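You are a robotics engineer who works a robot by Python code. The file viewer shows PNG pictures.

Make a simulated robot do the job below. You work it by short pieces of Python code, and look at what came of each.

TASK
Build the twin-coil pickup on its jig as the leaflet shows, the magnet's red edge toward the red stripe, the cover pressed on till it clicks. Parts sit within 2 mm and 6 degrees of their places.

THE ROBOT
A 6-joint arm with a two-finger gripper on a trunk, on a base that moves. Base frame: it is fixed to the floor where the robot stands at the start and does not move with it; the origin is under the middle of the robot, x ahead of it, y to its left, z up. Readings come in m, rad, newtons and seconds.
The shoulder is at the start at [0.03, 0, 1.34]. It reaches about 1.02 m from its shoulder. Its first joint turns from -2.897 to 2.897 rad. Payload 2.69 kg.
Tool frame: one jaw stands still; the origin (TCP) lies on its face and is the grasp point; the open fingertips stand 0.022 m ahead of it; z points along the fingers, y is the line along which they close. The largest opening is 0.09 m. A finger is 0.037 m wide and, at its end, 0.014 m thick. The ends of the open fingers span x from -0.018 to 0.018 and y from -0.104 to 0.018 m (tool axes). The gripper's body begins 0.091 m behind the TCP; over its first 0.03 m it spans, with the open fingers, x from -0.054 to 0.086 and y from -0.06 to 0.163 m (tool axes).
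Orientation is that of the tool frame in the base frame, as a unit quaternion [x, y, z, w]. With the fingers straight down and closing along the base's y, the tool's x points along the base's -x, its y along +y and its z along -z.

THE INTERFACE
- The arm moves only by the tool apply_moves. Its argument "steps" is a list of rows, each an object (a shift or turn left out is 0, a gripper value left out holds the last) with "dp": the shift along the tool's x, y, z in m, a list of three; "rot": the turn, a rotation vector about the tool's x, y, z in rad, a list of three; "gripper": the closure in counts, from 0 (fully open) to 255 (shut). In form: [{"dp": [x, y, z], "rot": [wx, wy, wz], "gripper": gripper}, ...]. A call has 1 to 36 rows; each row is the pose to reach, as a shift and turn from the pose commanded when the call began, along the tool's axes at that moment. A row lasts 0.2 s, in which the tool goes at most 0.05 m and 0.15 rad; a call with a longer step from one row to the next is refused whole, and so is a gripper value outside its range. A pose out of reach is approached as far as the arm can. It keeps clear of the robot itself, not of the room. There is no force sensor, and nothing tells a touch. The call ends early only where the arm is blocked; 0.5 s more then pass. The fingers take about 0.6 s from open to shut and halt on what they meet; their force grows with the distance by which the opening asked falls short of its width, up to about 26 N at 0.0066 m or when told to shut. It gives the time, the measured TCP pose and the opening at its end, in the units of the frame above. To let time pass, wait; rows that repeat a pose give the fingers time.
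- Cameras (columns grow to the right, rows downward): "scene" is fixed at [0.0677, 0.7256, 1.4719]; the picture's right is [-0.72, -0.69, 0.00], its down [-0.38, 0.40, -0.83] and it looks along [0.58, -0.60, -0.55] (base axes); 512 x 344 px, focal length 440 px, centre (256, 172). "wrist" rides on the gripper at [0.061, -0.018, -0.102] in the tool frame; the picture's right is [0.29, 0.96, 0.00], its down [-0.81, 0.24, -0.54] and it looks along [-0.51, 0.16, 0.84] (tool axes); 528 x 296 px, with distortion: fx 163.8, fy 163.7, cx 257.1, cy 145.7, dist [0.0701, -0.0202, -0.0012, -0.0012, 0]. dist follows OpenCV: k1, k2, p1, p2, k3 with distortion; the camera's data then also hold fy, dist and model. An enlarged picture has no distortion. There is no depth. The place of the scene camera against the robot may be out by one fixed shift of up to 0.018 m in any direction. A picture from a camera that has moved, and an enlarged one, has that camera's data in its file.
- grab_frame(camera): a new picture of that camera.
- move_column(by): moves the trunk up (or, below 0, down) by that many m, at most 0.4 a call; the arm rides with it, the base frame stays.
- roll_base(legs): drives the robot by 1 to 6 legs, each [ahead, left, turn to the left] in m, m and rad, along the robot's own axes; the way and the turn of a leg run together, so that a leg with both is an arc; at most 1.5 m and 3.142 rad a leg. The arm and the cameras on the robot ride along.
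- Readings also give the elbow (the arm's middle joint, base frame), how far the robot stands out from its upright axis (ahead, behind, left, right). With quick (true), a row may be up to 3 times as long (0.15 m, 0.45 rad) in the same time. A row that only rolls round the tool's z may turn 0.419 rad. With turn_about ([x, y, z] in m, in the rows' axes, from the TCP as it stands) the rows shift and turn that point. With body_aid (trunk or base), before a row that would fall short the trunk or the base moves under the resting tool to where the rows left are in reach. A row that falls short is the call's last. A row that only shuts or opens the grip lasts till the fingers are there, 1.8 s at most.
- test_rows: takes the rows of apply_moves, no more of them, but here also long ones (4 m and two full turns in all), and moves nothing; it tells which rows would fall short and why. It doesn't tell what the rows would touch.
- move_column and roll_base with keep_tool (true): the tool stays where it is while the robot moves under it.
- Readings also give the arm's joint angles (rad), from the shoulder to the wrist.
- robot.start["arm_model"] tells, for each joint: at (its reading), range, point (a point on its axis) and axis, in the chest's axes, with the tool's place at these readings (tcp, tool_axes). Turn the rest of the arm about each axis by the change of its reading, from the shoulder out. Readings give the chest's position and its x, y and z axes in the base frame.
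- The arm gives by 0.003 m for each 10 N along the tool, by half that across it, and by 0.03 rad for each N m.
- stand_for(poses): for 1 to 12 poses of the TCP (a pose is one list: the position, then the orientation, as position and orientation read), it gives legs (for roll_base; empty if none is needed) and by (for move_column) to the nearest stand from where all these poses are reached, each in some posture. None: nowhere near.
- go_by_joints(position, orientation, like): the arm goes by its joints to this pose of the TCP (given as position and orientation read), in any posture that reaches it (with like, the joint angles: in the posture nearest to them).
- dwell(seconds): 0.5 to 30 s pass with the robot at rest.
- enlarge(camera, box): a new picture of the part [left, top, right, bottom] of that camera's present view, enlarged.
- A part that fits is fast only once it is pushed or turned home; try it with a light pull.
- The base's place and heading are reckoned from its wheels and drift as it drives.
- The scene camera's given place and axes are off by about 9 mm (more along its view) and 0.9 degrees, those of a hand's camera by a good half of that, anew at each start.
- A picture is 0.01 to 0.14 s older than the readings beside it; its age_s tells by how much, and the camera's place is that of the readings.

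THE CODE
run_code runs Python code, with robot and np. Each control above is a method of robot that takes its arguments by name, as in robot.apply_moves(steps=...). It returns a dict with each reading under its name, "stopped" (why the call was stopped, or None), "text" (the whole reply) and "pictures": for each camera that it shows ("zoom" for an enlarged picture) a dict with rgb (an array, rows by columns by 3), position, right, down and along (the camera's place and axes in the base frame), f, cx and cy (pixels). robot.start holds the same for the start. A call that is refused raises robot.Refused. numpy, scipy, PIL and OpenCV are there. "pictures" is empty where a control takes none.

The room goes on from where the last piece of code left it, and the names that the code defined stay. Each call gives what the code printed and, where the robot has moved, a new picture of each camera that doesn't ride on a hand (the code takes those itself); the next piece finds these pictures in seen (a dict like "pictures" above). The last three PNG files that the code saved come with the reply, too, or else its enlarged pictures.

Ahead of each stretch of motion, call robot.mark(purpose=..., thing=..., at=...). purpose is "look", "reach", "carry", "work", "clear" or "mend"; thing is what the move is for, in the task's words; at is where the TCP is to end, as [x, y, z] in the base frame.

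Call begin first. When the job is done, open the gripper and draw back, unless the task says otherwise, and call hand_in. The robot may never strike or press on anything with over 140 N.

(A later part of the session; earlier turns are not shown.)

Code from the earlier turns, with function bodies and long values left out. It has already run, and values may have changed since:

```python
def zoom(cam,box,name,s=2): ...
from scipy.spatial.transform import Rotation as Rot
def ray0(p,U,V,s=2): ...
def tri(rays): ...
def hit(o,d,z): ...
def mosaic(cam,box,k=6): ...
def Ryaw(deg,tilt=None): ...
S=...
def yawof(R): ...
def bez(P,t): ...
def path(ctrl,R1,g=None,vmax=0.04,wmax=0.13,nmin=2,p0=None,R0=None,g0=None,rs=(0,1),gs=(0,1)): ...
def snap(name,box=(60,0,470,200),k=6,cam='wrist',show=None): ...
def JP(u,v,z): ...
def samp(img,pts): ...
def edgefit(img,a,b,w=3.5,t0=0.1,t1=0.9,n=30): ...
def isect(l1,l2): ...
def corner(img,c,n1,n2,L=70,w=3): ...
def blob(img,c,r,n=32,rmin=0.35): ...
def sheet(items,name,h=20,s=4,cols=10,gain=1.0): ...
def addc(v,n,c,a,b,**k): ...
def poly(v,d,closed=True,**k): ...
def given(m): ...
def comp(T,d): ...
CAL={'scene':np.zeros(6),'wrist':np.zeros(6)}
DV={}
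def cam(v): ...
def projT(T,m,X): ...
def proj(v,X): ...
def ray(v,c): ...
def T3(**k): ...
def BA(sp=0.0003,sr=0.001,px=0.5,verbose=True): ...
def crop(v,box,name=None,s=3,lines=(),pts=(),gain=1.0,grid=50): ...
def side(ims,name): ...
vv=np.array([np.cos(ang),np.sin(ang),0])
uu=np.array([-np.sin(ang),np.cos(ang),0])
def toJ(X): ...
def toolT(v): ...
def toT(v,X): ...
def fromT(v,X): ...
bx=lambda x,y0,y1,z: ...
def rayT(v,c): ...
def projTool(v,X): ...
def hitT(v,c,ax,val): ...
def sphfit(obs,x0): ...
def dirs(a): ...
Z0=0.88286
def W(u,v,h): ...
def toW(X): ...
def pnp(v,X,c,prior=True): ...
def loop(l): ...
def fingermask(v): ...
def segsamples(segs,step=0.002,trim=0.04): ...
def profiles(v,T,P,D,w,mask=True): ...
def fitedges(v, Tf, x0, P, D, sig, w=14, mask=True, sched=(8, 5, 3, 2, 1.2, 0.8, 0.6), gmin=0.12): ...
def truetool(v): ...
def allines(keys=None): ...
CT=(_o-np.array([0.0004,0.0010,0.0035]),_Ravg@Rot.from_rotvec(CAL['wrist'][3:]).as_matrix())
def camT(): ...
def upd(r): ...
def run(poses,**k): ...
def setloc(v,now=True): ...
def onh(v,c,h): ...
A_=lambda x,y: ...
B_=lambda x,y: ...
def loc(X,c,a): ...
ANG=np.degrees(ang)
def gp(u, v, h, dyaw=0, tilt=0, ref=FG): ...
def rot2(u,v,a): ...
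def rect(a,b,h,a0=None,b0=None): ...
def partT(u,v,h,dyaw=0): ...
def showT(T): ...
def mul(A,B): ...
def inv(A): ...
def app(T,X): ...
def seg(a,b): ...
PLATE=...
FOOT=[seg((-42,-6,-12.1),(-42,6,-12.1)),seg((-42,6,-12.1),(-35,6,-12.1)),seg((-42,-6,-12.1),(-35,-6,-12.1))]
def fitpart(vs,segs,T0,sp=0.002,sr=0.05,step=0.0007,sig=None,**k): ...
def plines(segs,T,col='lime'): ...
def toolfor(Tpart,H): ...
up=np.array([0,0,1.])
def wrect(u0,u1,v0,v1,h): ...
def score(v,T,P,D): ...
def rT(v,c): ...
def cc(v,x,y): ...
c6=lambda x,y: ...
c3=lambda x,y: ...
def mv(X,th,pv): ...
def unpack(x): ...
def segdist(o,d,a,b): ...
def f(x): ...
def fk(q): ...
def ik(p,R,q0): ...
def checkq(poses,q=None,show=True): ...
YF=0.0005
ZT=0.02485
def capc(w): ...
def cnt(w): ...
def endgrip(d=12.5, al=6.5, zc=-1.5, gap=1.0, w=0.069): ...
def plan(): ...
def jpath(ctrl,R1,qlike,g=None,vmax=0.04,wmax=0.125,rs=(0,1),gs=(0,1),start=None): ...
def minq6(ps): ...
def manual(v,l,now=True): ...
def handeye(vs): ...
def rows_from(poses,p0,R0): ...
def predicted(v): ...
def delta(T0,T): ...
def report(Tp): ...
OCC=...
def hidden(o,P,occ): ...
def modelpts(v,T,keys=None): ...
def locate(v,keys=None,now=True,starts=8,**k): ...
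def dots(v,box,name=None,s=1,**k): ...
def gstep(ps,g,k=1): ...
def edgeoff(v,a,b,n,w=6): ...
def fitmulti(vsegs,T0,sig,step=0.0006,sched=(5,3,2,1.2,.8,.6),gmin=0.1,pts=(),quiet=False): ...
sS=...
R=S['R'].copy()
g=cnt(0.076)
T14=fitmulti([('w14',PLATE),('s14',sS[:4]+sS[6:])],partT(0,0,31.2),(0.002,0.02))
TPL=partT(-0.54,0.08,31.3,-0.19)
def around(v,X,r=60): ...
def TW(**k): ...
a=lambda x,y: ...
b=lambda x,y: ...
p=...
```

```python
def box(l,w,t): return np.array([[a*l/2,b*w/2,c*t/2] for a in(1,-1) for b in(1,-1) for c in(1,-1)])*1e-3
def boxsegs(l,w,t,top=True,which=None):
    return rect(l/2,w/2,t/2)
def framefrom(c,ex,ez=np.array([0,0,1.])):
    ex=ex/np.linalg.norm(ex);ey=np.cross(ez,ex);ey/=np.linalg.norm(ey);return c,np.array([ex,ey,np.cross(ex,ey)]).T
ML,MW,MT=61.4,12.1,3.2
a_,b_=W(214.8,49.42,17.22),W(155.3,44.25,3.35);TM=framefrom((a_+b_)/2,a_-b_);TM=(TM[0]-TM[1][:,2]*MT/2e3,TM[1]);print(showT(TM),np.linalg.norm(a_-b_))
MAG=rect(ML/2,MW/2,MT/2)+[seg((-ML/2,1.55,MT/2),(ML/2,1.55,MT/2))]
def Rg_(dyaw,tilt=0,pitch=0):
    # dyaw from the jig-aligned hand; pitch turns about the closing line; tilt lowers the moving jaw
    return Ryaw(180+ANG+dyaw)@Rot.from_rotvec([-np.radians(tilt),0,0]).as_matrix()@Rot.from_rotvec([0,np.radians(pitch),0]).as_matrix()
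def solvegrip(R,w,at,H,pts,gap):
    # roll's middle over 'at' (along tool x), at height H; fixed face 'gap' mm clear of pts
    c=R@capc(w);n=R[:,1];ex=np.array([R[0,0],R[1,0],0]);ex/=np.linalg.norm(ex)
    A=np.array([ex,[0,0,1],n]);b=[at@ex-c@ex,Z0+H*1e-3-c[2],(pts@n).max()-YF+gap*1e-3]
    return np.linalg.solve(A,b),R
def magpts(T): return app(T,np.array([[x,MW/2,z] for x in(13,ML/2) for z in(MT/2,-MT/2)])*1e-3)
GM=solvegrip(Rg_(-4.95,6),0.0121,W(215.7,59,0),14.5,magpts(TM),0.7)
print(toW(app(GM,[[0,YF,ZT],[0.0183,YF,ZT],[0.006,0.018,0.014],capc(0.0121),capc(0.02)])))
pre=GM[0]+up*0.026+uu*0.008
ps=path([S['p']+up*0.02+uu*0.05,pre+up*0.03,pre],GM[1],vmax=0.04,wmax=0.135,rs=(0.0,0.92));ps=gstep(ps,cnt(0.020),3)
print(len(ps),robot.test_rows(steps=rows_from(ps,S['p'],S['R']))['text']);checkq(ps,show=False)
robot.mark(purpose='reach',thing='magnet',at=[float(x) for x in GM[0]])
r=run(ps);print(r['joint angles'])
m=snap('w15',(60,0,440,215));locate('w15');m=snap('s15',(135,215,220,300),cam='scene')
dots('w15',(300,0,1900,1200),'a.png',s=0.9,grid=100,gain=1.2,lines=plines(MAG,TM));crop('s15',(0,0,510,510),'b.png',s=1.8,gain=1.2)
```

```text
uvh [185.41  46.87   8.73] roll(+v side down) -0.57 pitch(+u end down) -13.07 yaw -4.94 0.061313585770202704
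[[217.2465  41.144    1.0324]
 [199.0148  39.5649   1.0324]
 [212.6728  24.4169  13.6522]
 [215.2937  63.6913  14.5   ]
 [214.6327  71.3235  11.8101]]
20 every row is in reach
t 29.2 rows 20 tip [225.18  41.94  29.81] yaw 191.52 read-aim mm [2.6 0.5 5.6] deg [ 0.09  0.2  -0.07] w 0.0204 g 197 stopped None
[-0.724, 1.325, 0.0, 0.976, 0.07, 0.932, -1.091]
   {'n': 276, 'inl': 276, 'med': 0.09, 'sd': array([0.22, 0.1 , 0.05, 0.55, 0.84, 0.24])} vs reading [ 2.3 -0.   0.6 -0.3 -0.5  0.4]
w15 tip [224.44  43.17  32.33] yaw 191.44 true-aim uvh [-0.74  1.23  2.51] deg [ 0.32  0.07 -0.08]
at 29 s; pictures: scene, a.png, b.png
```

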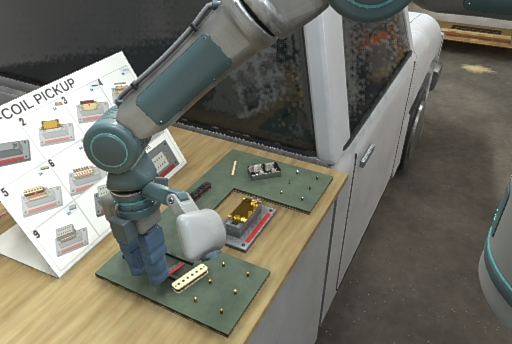

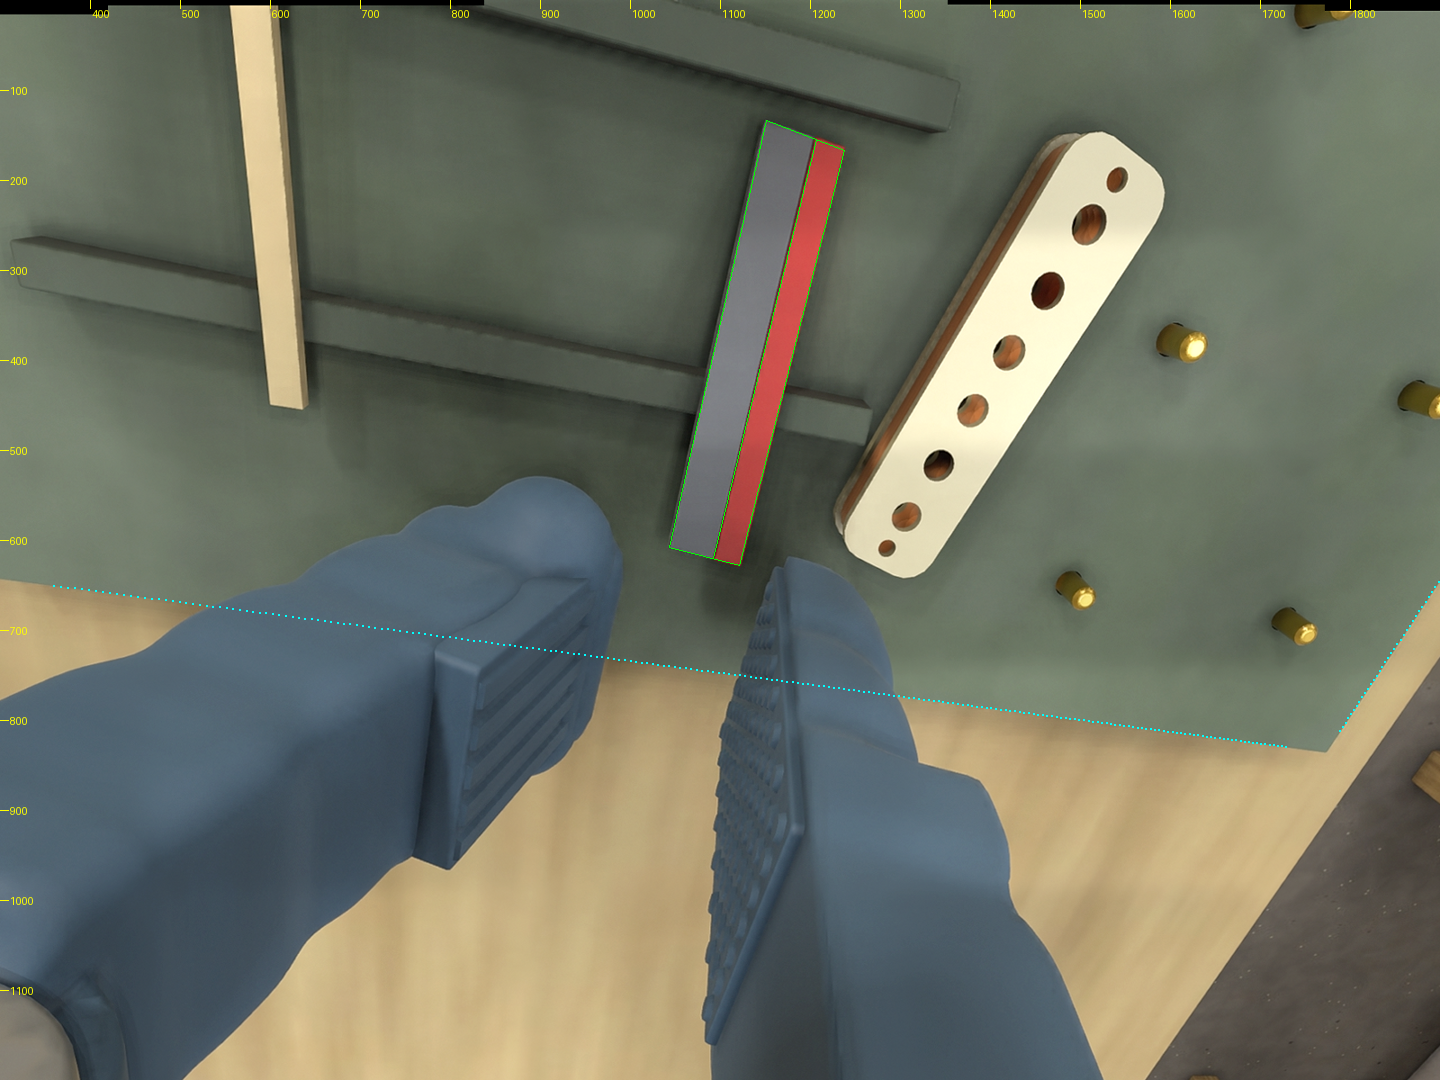

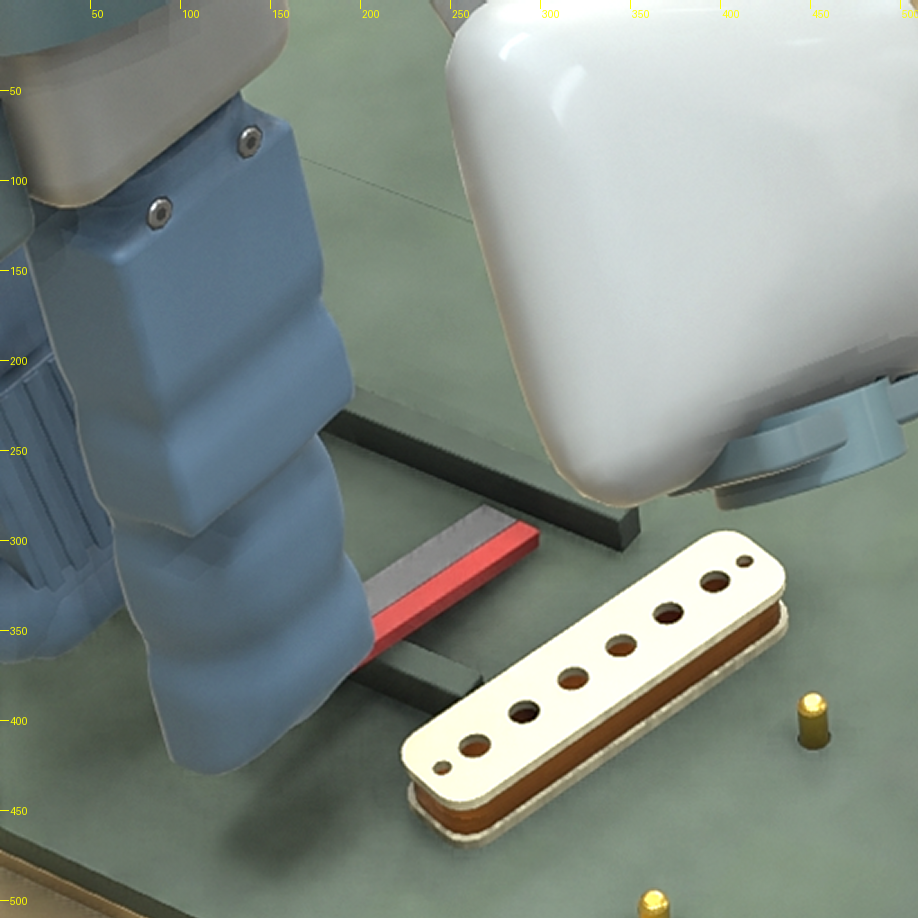

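```python
def ease(ctrl,R,vmax=0.015,tail=True,**k):
    ps=path(ctrl,R,vmax=vmax,**k)
    if tail:
        a=ps[-2][0] if len(ps)>1 else S['p'];b=ps[-1][0];d=np.linalg.norm(b-a)
        if d>0.003: ps.insert(-1,(b+(a-b)/d*0.0012,ps[-1][1],None))
    return ps
r=run(ease([GM[0]+up*0.005+uu*0.008,GM[0]],GM[1]))
m=snap('w16',(100,0,440,200));locate('w16')
T16=fitpart('w16',MAG,TM,sched=(5,3,2,1.2,.8,.6),sp=0.001,sr=0.003)
def rep2(Tp):
    H=mul(inv(Tp),(S['p'],S['R']));c=capc(0.0121)
    print('roll ends in part',np.round(app(H,[c+[0.0105,0,0],c-[0.0105,0,0]])*1e3,1).tolist(),'gap',np.round(YF*1e3-((magpts(Tp)-S['p'])@S['R'][:,1])*1e3,2))
rep2(T16)
dots('w16',(300,0,1500,1000),'a.png',s=1.0,grid=100,gain=1.2,lines=plines(MAG,T16))
```

```text
t 30.5 rows 5 tip [217.18  41.94   3.81] yaw 191.52 read-aim mm [0.6 0.7 2.2] deg [ 0.36 -0.02 -0.08] w 0.0204 g 197 stopped None
   {'n': 169, 'inl': 169, 'med': 0.05, 'sd': array([0.61, 0.14, 0.81, 0.69, 0.95, 0.3 ])} vs reading [-1.  -0.6  0.8  0.4 -0.3 -0.7]
w16 tip [218.11  43.12   4.07] yaw 191.48 true-aim uvh [0.93 1.18 0.25] deg [ 0.01  0.26 -0.07]
  part uvh [184.79  47.3    9.59] roll(+v side down) -0.42 pitch(+u end down) -12.90 yaw -5.46 {'n': 273, 'inl': 262, 'med': 0.15, 'sd': array([0.03, 0.02, 0.1 , 2.91, 2.89, 0.72])}
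roll ends in part [[23.0, -14.6, 0.0], [43.5, -14.4, -4.6]] gap [0.57 0.89 0.31 0.63]
at 31 s; pictures: scene, a.png
```

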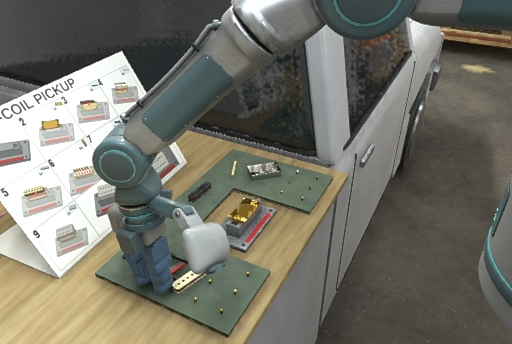

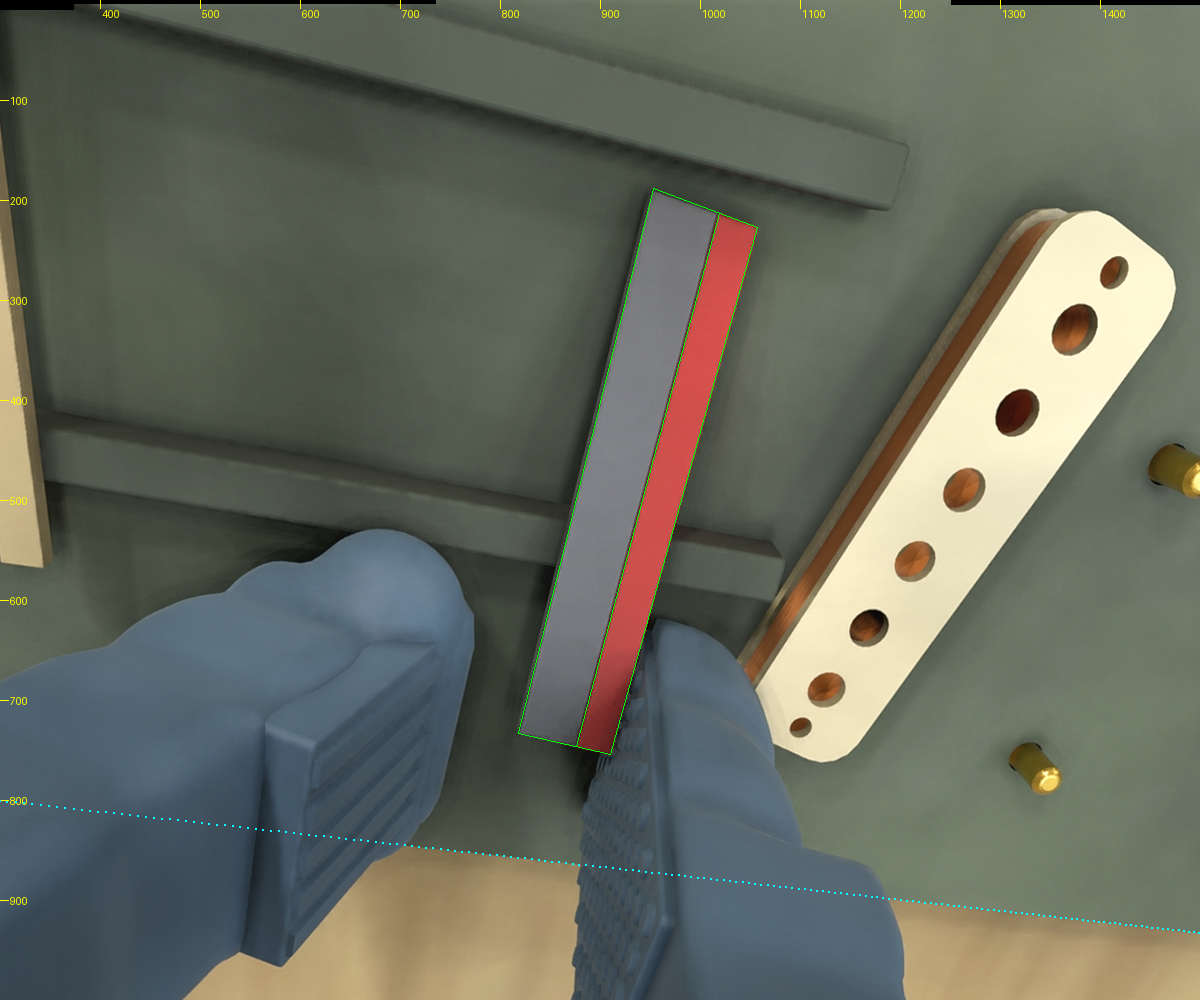

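```python
p=S['p']-uu*0.0013+vv*0.0001;R=S['R']
r=run([(p,R,None),(p,R,cnt(0.0155)),(p,R,cnt(0.009))])
m=snap('w17',(150,0,330,170))
DV['w17']=delta(comp(given(m),CAL['wrist']),mul((S['p'],S['R']),CT))
T17=fitpart('w17',MAG,T16,sp=0.002,sr=0.02);rep2(T17)
robot.mark(purpose='carry',thing='magnet',at=[float(x) for x in W(30,-7,72)])
H17=mul(inv((S['p'],S['R'])),T17)
r=run(ease([S['p']+up*0.018],R))
m=snap('w18',(150,0,330,170));DV['w18']=delta(comp(given(m),CAL['wrist']),mul((S['p'],S['R']),CT))
T18=fitpart('w18',MAG,mul((S['p'],S['R']),H17),sp=0.002,sr=0.02);rep2(T18)
side([crop('w17',(350,100,900,900),s=1.2,lines=plines(MAG,T17),gain=1.2),crop('w18',(350,100,900,900),s=1.2,lines=plines(MAG,T18),gain=1.2)],'a.png')
```

```text
t 31.7 rows 3 tip [216.81  43.22   4.07] yaw 191.48 read-aim mm [-0.6 -1.   2.3] deg [ 0.02 -0.77  0.07] w 0.0118 g 228 stopped None
  part uvh [185.15  47.18   9.37] roll(+v side down) -0.62 pitch(+u end down) -12.61 yaw -4.64 {'n': 248, 'inl': 247, 'med': 0.1, 'sd': array([ 0.08,  0.03,  0.1 ,  9.92, 11.92,  2.27])}
roll ends in part [[21.2, -15.3, 0.7], [41.7, -15.4, -3.8]] gap [ 0.05  0.38 -0.46 -0.13]
t 32.6 rows 3 tip [216.81  43.22  22.07] yaw 191.48 read-aim mm [ 0.3 -0.7  1.2] deg [ 0.01 -0.77 -0.09] w 0.0118 g 228 stopped None
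  part uvh [185.05  47.19  27.63] roll(+v side down) -1.12 pitch(+u end down) -12.17 yaw -4.72 {'n': 254, 'inl': 254, 'med': 0.07, 'sd': array([ 0.07,  0.03,  0.1 ,  9.17, 11.37,  2.25])}
roll ends in part [[21.3, -15.2, 0.4], [41.8, -15.3, -3.9]] gap [ 0.04  0.4  -0.45 -0.09]
at 33 s; pictures: scene, a.png
```

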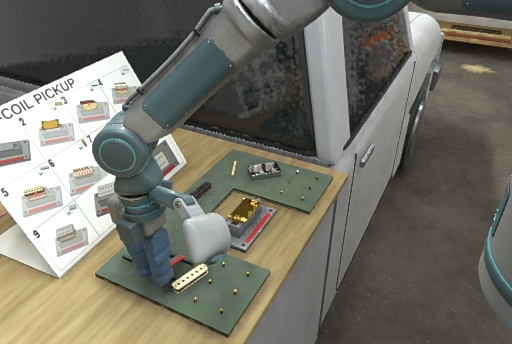

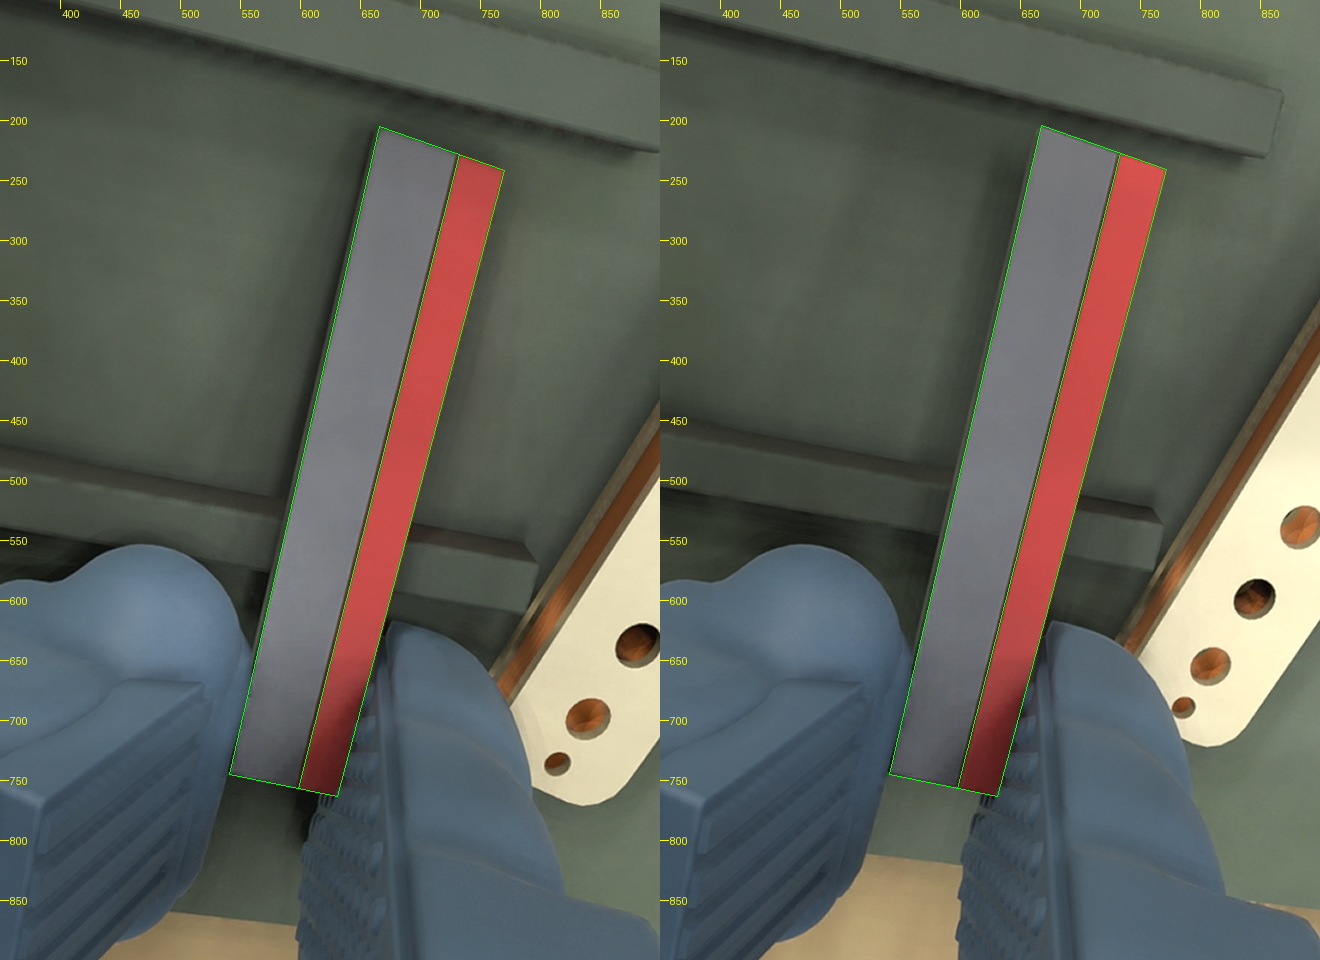

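```python
H18=mul(inv((S['p'],S['R'])),T18)
def incl(L,T,th,foot,y=0,z=0.0):
    # part in the plate's frame: low (-x) end's bottom edge at (foot,y,z), rising by th
    R=Rot.from_rotvec([0,-np.radians(th),0]).as_matrix();return np.array([foot,y,z])*1e-3-R@np.array([-L/2,0,-T/2])*1e-3,R
def clear(Ttool,w):
    H=mul(inv(TPL),Ttool);xs=np.linspace(-1,1,41)
    tipl=app(H,np.c_[xs*0.0183,xs*0+YF+0.002,xs*0+ZT])*1e3;cl=app(H,capc(w)+np.c_[xs*0.0133,0*xs,0*xs])*1e3
    pins=np.array([[a*30.75,b*9.2,6.1] for a in(1,-1) for b in(1,-1)])
    print('fixed tip z at ends',np.round(tipl[[0,-1]],1).tolist(),'over pin',np.round(np.linalg.norm(tipl[:,None]-pins,axis=2).min()-1.35,1),'roll to pin',np.round(np.linalg.norm(cl[:,None]-pins,axis=2).min()-10.35,1),'roll low',np.round(cl[:,2].min()-9,1))
for th in(18,19,20): clear(toolfor(mul(TPL,incl(ML,MT,th,-30.4)),H18),0.012)
pF,RF=toolfor(mul(TPL,incl(ML,MT,19.3,-29.6,0,6.0)),H18)
ps=ease([S['p']+up*0.06,pF+up*0.035+uu*0.02,pF],RF,vmax=0.04)
print([np.round(toW(app(mul((p,R),H18),np.array([-ML/2,0,-MT/2])*1e-3))).tolist() for p,R,g in ps])
r=run(ps);HELD=[(H18,np.array([-31,-6.5,-2]),np.array([31,6.5,2]))]
m=snap('w19',(100,0,440,215));locate('w19');m=snap('s19',(200,170,285,240),cam='scene')
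T19=fitpart('w19',MAG,mul((S['p'],S['R']),H18),sp=0.002,sr=0.02);rep2(T19)
dots('w19',(300,0,1500,1100),'a.png',s=1.0,grid=100,gain=1.1,lines=plines(MAG,T19)+plines(PLATE,TPL,'yellow'));crop('s19',(100,50,460,400),'b.png',s=2.5,gain=1.2,lines=plines(MAG,T19))
```

```text
fixed tip z at ends [[48.5, 9.4, 8.1], [12.1, 9.6, 4.3]] over pin -0.8 roll to pin 4.1 roll low 8.7
fixed tip z at ends [[48.3, 9.4, 9.5], [12.0, 9.6, 5.0]] over pin -0.0 roll to pin 5.1 roll low 9.5
fixed tip z at ends [[48.2, 9.4, 10.9], [11.9, 9.6, 5.7]] over pin 1.0 roll to pin 6.1 roll low 10.3
[[154.0, 44.0, 30.0], [144.0, 42.0, 43.0], [121.0, 36.0, 55.0], [89.0, 27.0, 63.0], [52.0, 18.0, 64.0], [18.0, 9.0, 60.0], [-8.0, 4.0, 53.0], [-23.0, 1.0, 45.0], [-29.0, 0.0, 38.0], [-30.0, -0.0, 37.0]]
t 35.0 rows 10 tip [30.08 -6.49 47.38] yaw 196.92 read-aim mm [-1.2 -1.6  2.4] deg [-0.19 -0.45  0.06] w 0.0118 g 228 stopped None
   {'n': 474, 'inl': 445, 'med': 0.12, 'sd': array([0.1 , 0.06, 0.04, 0.24, 0.48, 0.37])} vs reading [ 0.5  0.3  0.2 -0.4 -0.5  0.5]
w19 tip [29.82 -7.4  47.34] yaw 196.92 true-aim uvh [-0.26 -0.91 -0.04] deg [-0.35 -0.25  0.03]
  part uvh [-1.91 -0.86 48.95] roll(+v side down) -1.38 pitch(+u end down) -18.93 yaw -0.26 {'n': 250, 'inl': 244, 'med': 0.17, 'sd': array([ 0.08,  0.03,  0.1 ,  9.47, 12.13,  2.53])}
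roll ends in part [[21.3, -15.3, 0.3], [41.8, -15.3, -4.0]] gap [ 0.02  0.43 -0.47 -0.06]
at 35 s; pictures: scene, a.png, b.png
```

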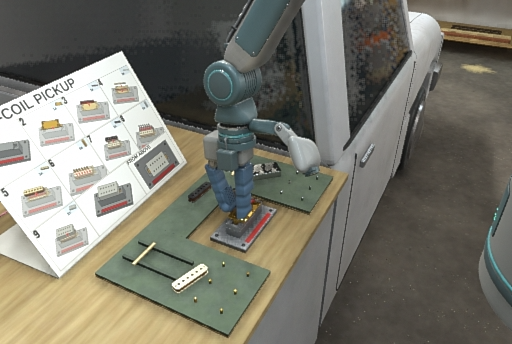

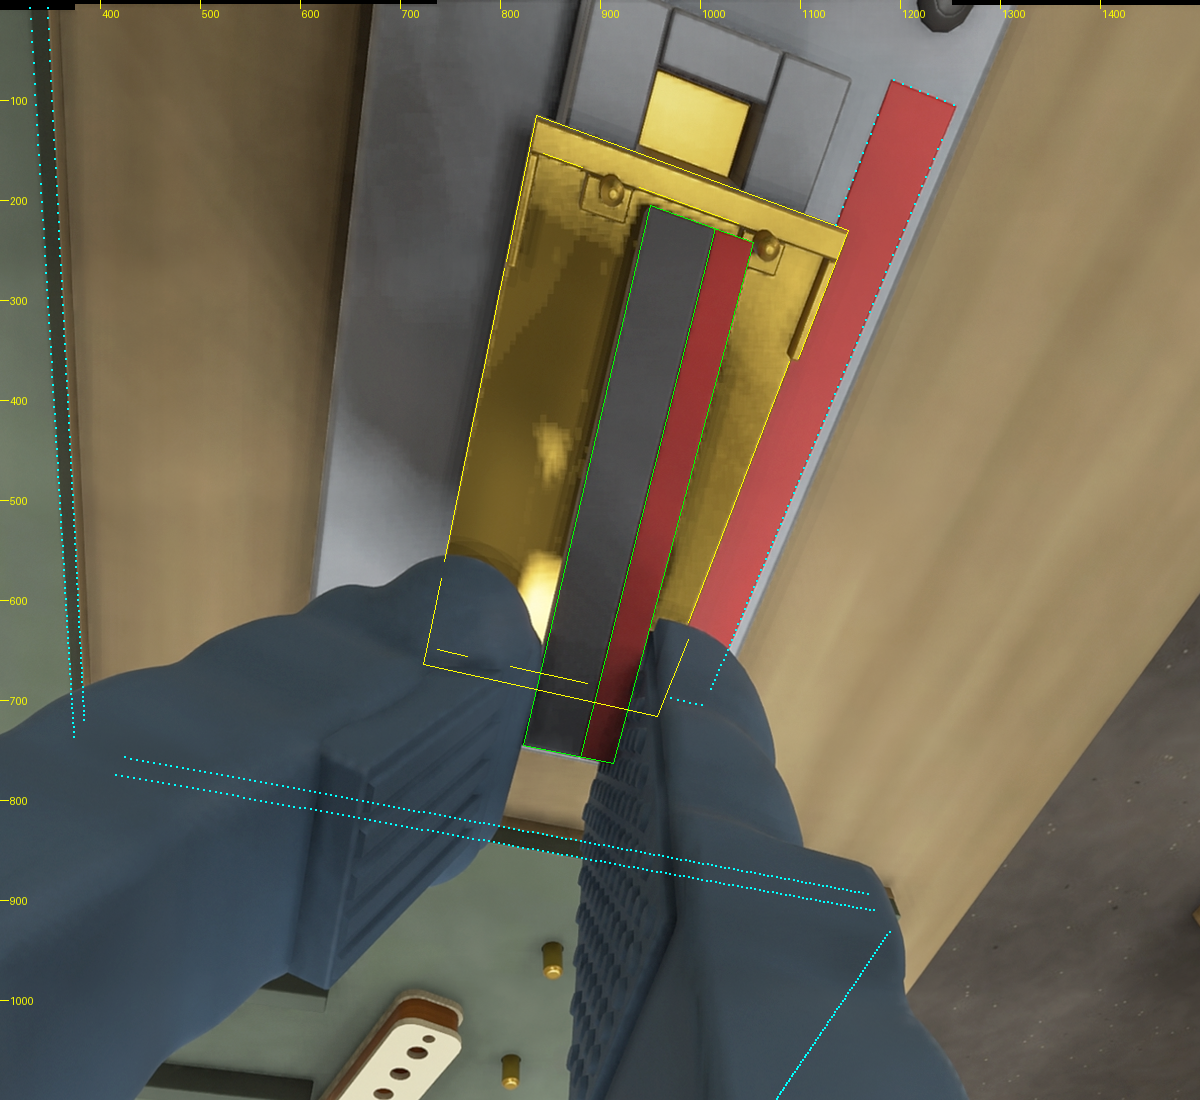

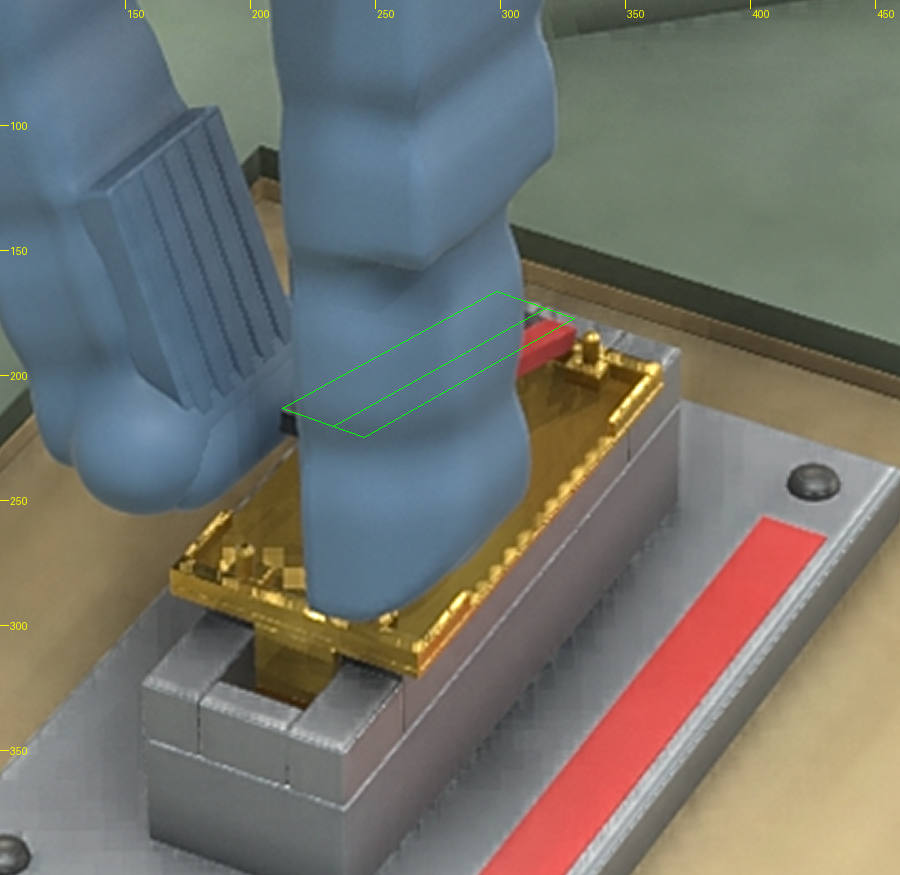

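```python
h2=MT/2;l2=ML/2;w2_=MW/2
sM=[seg((-l2,w2_,h2),(-l2+14,w2_,h2)),seg((-l2,w2_,-h2),(-l2+14,w2_,-h2)),seg((-l2,1.55,h2),(-l2+8,1.55,h2)),seg((-l2,1.55,h2),(-l2,w2_,h2)),seg((-l2,w2_,h2),(-l2,w2_,-h2)),seg((l2,-w2_,h2),(l2,-w2_,-h2)),seg((l2,-w2_,-h2),(l2,-w2_+2,-h2))]
T19=fitmulti([('w19',MAG),('s19',sM)],T19,(0.003,0.05),pts=[('s19',(-l2,w2_,h2),(330,181.2)),('s19',(-l2,1.55,h2),(318.8,178)),('s19',(l2,-w2_,h2),(212.4,214.8))]);rep2(T19)
TPL2=fitpart('w19',PLATE+FOOT,TPL,sched=(3,2,1.2,.8,.6),sig=[.002,.002,.0001,.001,.001,.02])
def ends(T,L,Th,TPl): return np.round(app(mul(inv(TPl),T),np.array([[-L/2,0,-Th/2],[-L/2,0,Th/2],[L/2,0,-Th/2]])*1e-3)*1e3,2).tolist()
print(ends(T19,ML,MT,TPL))
side([crop('s19',(290,160,360,220),s=10,gain=1.3,lines=plines(sM,T19),grid=10),crop('s19',(195,195,245,255),s=10,gain=1.6,lines=plines(sM,T19),grid=10)],'a.png')
```

```text
part uvh [-1.54 -1.05 48.21] roll(+v side down) 0.34 pitch(+u end down) -20.05 yaw -0.19 [('w19', 282, 273, 0.21), ('s19', 61, 60, 0.34)]
roll ends in part [[21.2, -15.4, 1.2], [41.7, -15.4, -3.5]] gap [-0.04  0.28 -0.5  -0.18]
  part uvh [-0.62  0.03 31.13] roll(+v side down) -0.03 pitch(+u end down) 0.02 yaw -0.07 {'n': 286, 'inl': 205, 'med': 0.4, 'sd': array([0.02, 0.02, 0.07, 0.95, 0.92, 0.68])}
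[[-29.29, 1.17, 4.88], [-30.39, 1.15, 7.88], [28.38, 1.1, 25.93]]
at 35 s; pictures: a.png
```

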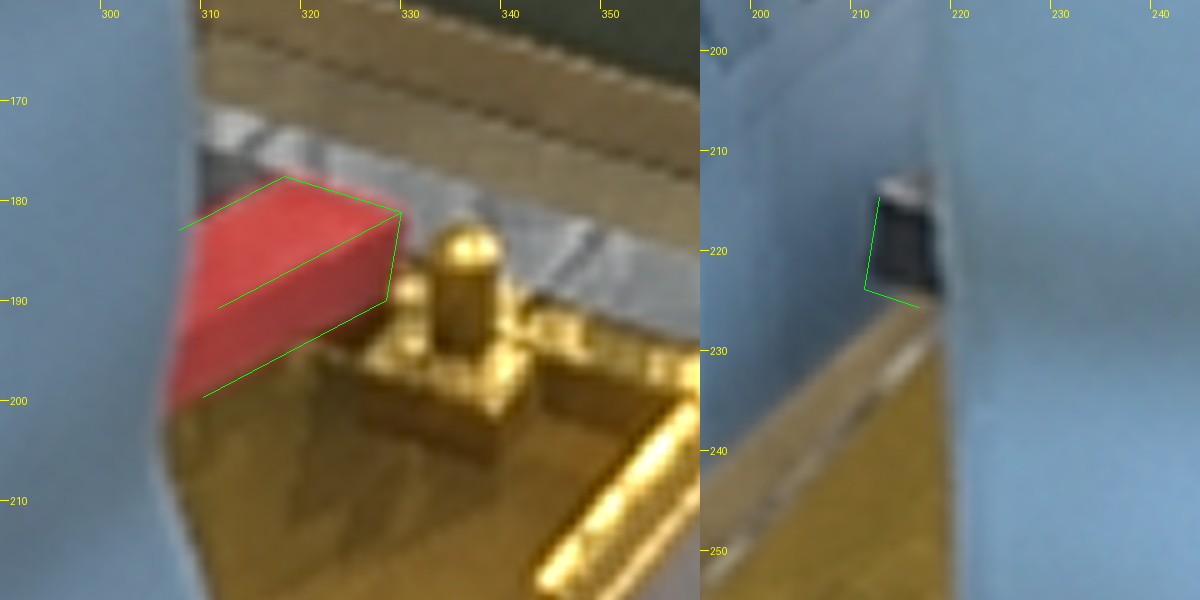

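```python
TPL=partT(-0.58,0.05,31.25,-0.12)
H19=mul(inv((S['p'],S['R'])),T19)
def shift_to(Tnow,Twant,L=None):
    return toolfor(Twant,mul(inv((S['p'],S['R'])),Tnow))
d=mul(TPL,incl(ML,MT,20.05,-29.9,0,3.5))[0]-T19[0]
r=run([(S['p']+d,S['R'],None)])
m=snap('w20',(100,0,440,200));locate('w20')
T20=mul((S['p'],S['R']),H19);print(ends(T20,ML,MT,TPL));clear((S['p'],S['R']),0.012)
dots('w20',(800,80,1200,400),'a.png',s=3,grid=100,gain=1.1,lines=plines(MAG,T20)+plines(PLATE,TPL,'yellow'))
```

```text
t 35.4 rows 1 tip [29.17 -6.3  45.91] yaw 196.92 read-aim mm [-0.3 -0.4  2.6] deg [-0.06 -0.03 -0.13] w 0.0118 g 228 stopped None
   {'n': 328, 'inl': 305, 'med': 0.22, 'sd': array([0.17, 0.13, 0.08, 0.63, 0.71, 0.73])} vs reading [ 0.   0.2  0.7 -2.  -0.   1.2]
w20 tip [29.   -6.91 46.74] yaw 196.97 true-aim uvh [-0.17 -0.6   0.82] deg [0.06 0.1  0.04]
[[-30.05, 0.65, 4.21], [-31.15, 0.63, 7.21], [27.59, 0.53, 25.36]]
fixed tip z at ends [[48.0, 9.8, 15.2], [11.7, 9.9, 10.7]] over pin 5.6 roll to pin 10.5 roll low 15.3
at 35 s; pictures: scene, a.png
```

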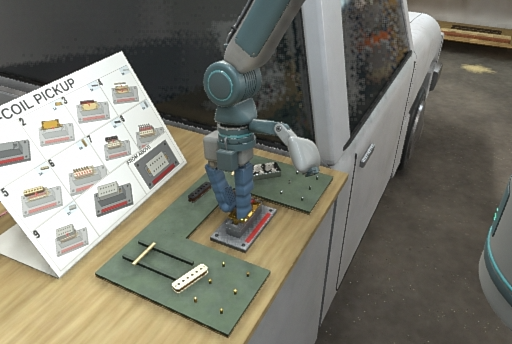

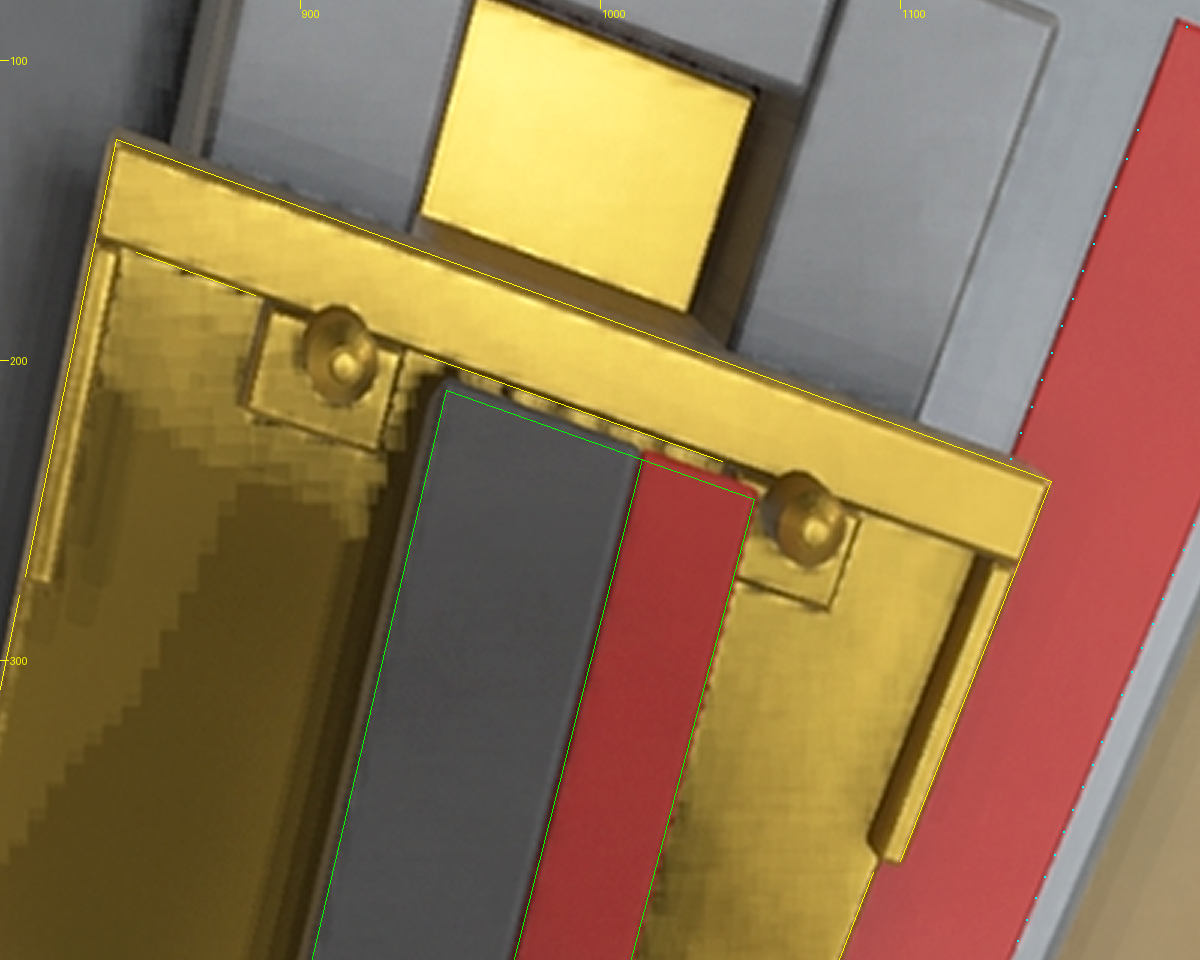

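```python
def offs(v,T,segs,ns,w=6):
    out=[]
    for (a,b),n in zip(segs,ns):
        P,D=segsamples([(app(T,a),app(T,b))],0.0005,0.15);ok,q,nn,o,g=profiles(v,cam(v),P,D,w)
        if ok.sum()<3: out.append(None);continue
        sc_=((proj(v,P[ok]+T[1]@np.array(n)*1e-3)-q)*nn).sum(1);out.append(round(float(np.median(o[g.argmax(1)]/sc_)),2))
    return out
NS=[(0,-1,0),(1,0,0),(0,1,0),(-1,0,0)]
print('w15',offs('w15',TM,MAG[:4],NS),'s0',offs('s0',TM,MAG[:4],NS,3),'w11',offs('w11',TM,MAG[:4],NS,4))
for v in('w17','w18','w19','w20'): print(v,offs(v,mul(mul(cam(v),inv(CT)),H19),MAG[:4],NS))
side([crop('w15',(1130,110,1260,190),s=6,gain=1.4,lines=plines(MAG,TM),grid=20),crop('w15',(1020,560,1150,640),s=6,gain=1.4,lines=plines(MAG,TM),grid=20)],'a.png')
```

```text
w15 [0.2, -0.07, -0.04, 0.24] s0 [0.0, -0.1, -0.1, 0.39] w11 [0.12, 0.14, 0.0, 0.15]
w17 [0.09, 0.1, -0.06, 0.26]
w18 [0.06, 0.03, 0.0, 0.39]
w19 [0.58, 0.0, 0.0, 0.41]
w20 [0.58, 0.0, 0.0, 0.41]
at 35 s; pictures: a.png
```

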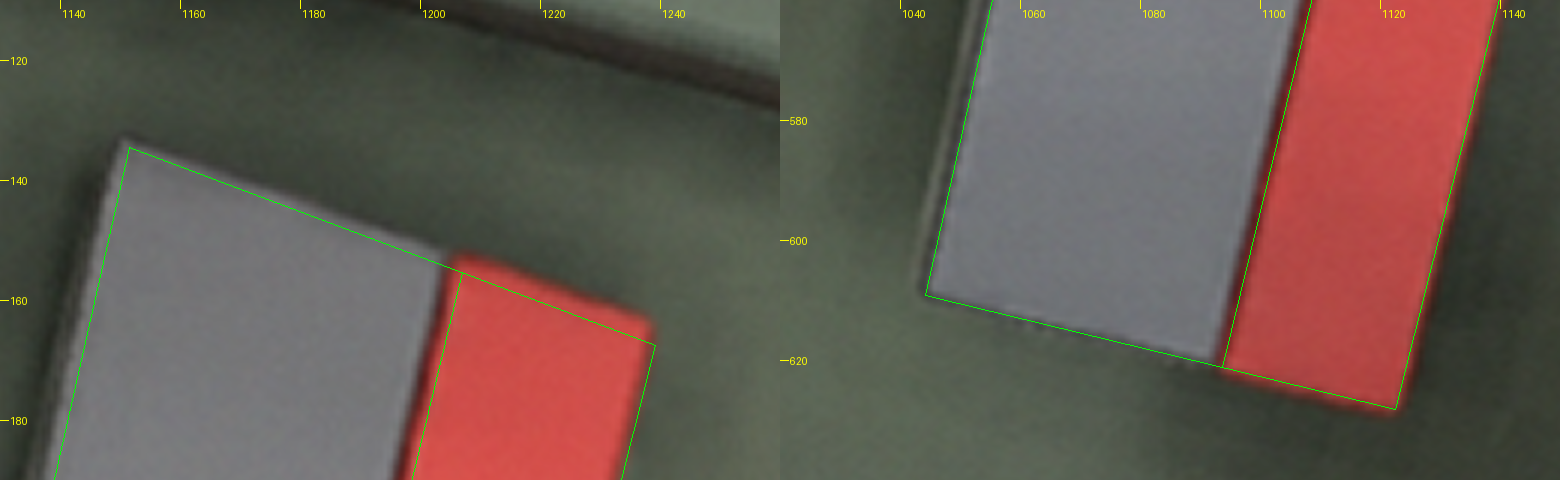

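```python
p=S['p']+vv*0.00035-uu*0.0001
r=run([(p-up*0.0006,S['R'],None),(p-up*0.0036,S['R'],None)])
m=snap('w21',(100,0,440,200));locate('w21')
T21=mul((S['p'],S['R']),H19);print(ends(T21,ML,MT,TPL),offs('w21',T21,MAG[:4],NS));clear((S['p'],S['R']),0.012)
dots('w21',(800,80,1200,400),'a.png',s=3,grid=100,gain=1.1,lines=plines(MAG,T21)+plines(PLATE,TPL,'yellow'))
```

```text
t 36.1 rows 2 tip [28.9  -6.56 43.14] yaw 196.97 read-aim mm [-0.4  0.8  1.4] deg [-0.13 -0.13 -0.01] w 0.0118 g 228 stopped None
   {'n': 327, 'inl': 301, 'med': 0.19, 'sd': array([0.17, 0.11, 0.06, 0.56, 0.7 , 0.71])} vs reading [-0.   1.  -0.2 -1.7  0.2  0.5]
w21 tip [29.02 -6.96 43.47] yaw 196.92 true-aim uvh [ 0.13 -0.4   0.33] deg [-0.01 -0.16 -0.04]
[[-30.06, 0.74, 1.11], [-31.15, 0.71, 4.11], [27.64, 0.58, 22.1]] [0.55, 0.03, 0.15, 0.47]
fixed tip z at ends [[48.1, 9.8, 11.9], [11.7, 9.9, 7.4]] over pin 2.4 roll to pin 7.3 roll low 12.1
at 36 s; pictures: scene, a.png
```

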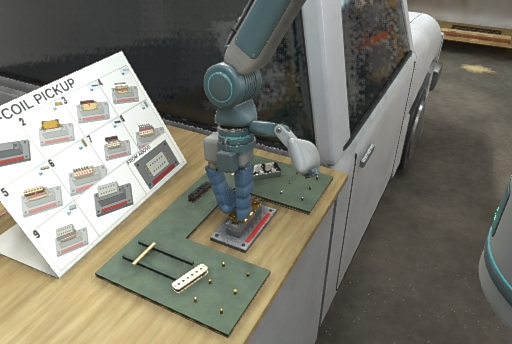

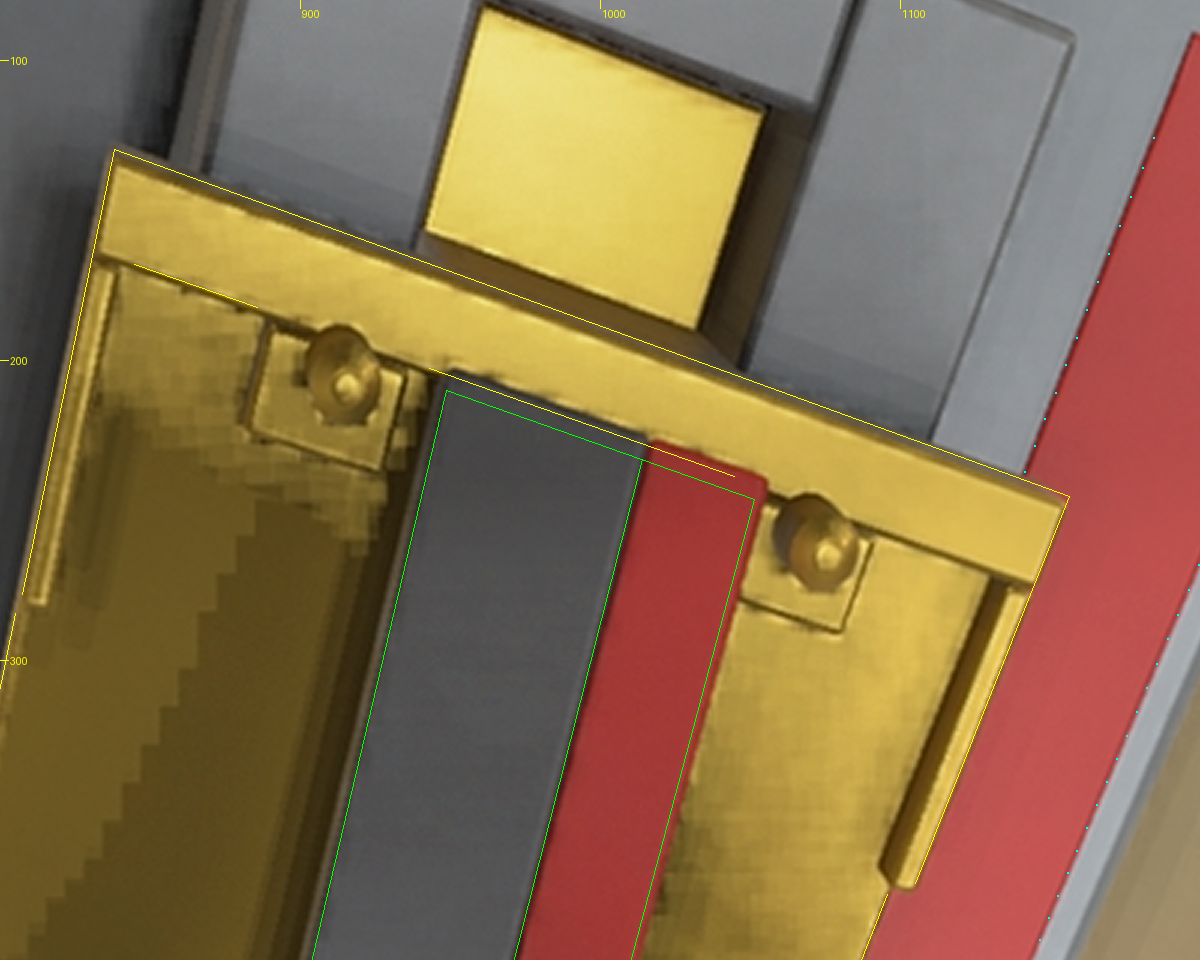

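```python
ML,MW=61.7,12.25;MAG=rect(ML/2,MW/2,MT/2)+[seg((-ML/2,1.45,MT/2),(ML/2,1.45,MT/2))]
r=run([(S['p']+vv*0.0009+uu*0.0002,S['R'],None)])
m=snap('w22',(100,0,440,200));locate('w22');m=snap('s22',(220,180,305,237),cam='scene')
h2=MT/2;l2=ML/2;w2_=MW/2
sM=[seg((-l2,w2_,h2),(-l2+14,w2_,h2)),seg((-l2,w2_,-h2),(-l2+14,w2_,-h2)),seg((-l2,1.45,h2),(-l2+8,1.45,h2)),seg((-l2,1.45,h2),(-l2,w2_,h2)),seg((l2,-w2_,h2),(l2,-w2_,-h2)),seg((l2,-w2_,-h2),(l2,-w2_+2,-h2))]
T0=mul((S['p'],S['R']),H19);T0=comp(T0,np.r_[0,0,0.001,0,np.radians(2),0])
T22=fitmulti([('w22',MAG),('s22',sM)],T0,(0.002,0.03));TPL2=fitpart('w22',PLATE+FOOT,TPL,sched=(3,2,1.2,.8,.6),sig=[.002,.002,.0001,.001,.001,.02])
print(ends(T22,ML,MT,TPL2));clear((S['p'],S['R']),0.012)
side([dots('w22',(850,120,1150,400),s=3,grid=100,gain=1.1,lines=plines(MAG,T22)+plines(PLATE,TPL2,'yellow')),crop('s22',(160,100,250,190),s=8,gain=1.3,lines=plines(sM,T22),grid=10)],'a.png')
```

```text
t 36.6 rows 1 tip [29.22 -6.06 43.47] yaw 196.92 read-aim mm [1.8 0.6 0.9] deg [ 0.01 -0.07 -0.13] w 0.0118 g 228 stopped None
   {'n': 320, 'inl': 304, 'med': 0.17, 'sd': array([0.17, 0.11, 0.06, 0.55, 0.71, 0.7 ])} vs reading [ 0.8  0.7 -0.5 -1.   1.1 -0.2]
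w22 tip [29.34 -6.23 42.42] yaw 196.92 true-aim uvh [ 0.12 -0.18 -1.05] deg [ 0.03  0.03 -0.  ]
  part uvh [-2.75  0.12 44.77] roll(+v side down) 3.61 pitch(+u end down) -17.92 yaw -0.36 [('w22', 291, 275, 0.21), ('s22', 58, 52, 0.44)]
  part uvh [-0.74  0.12 30.93] roll(+v side down) -0.04 pitch(+u end down) -0.06 yaw -0.11 {'n': 282, 'inl': 229, 'med': 0.39, 'sd': array([0.02, 0.02, 0.06, 0.96, 0.87, 0.73])}
[[-30.87, 0.53, 2.88], [-31.85, 0.33, 5.92], [27.87, -0.36, 21.77]]
fixed tip z at ends [[48.4, 9.1, 10.9], [12.1, 9.2, 6.4]] over pin 1.2 roll to pin 6.6 roll low 11.0
at 37 s; pictures: scene, a.png
```

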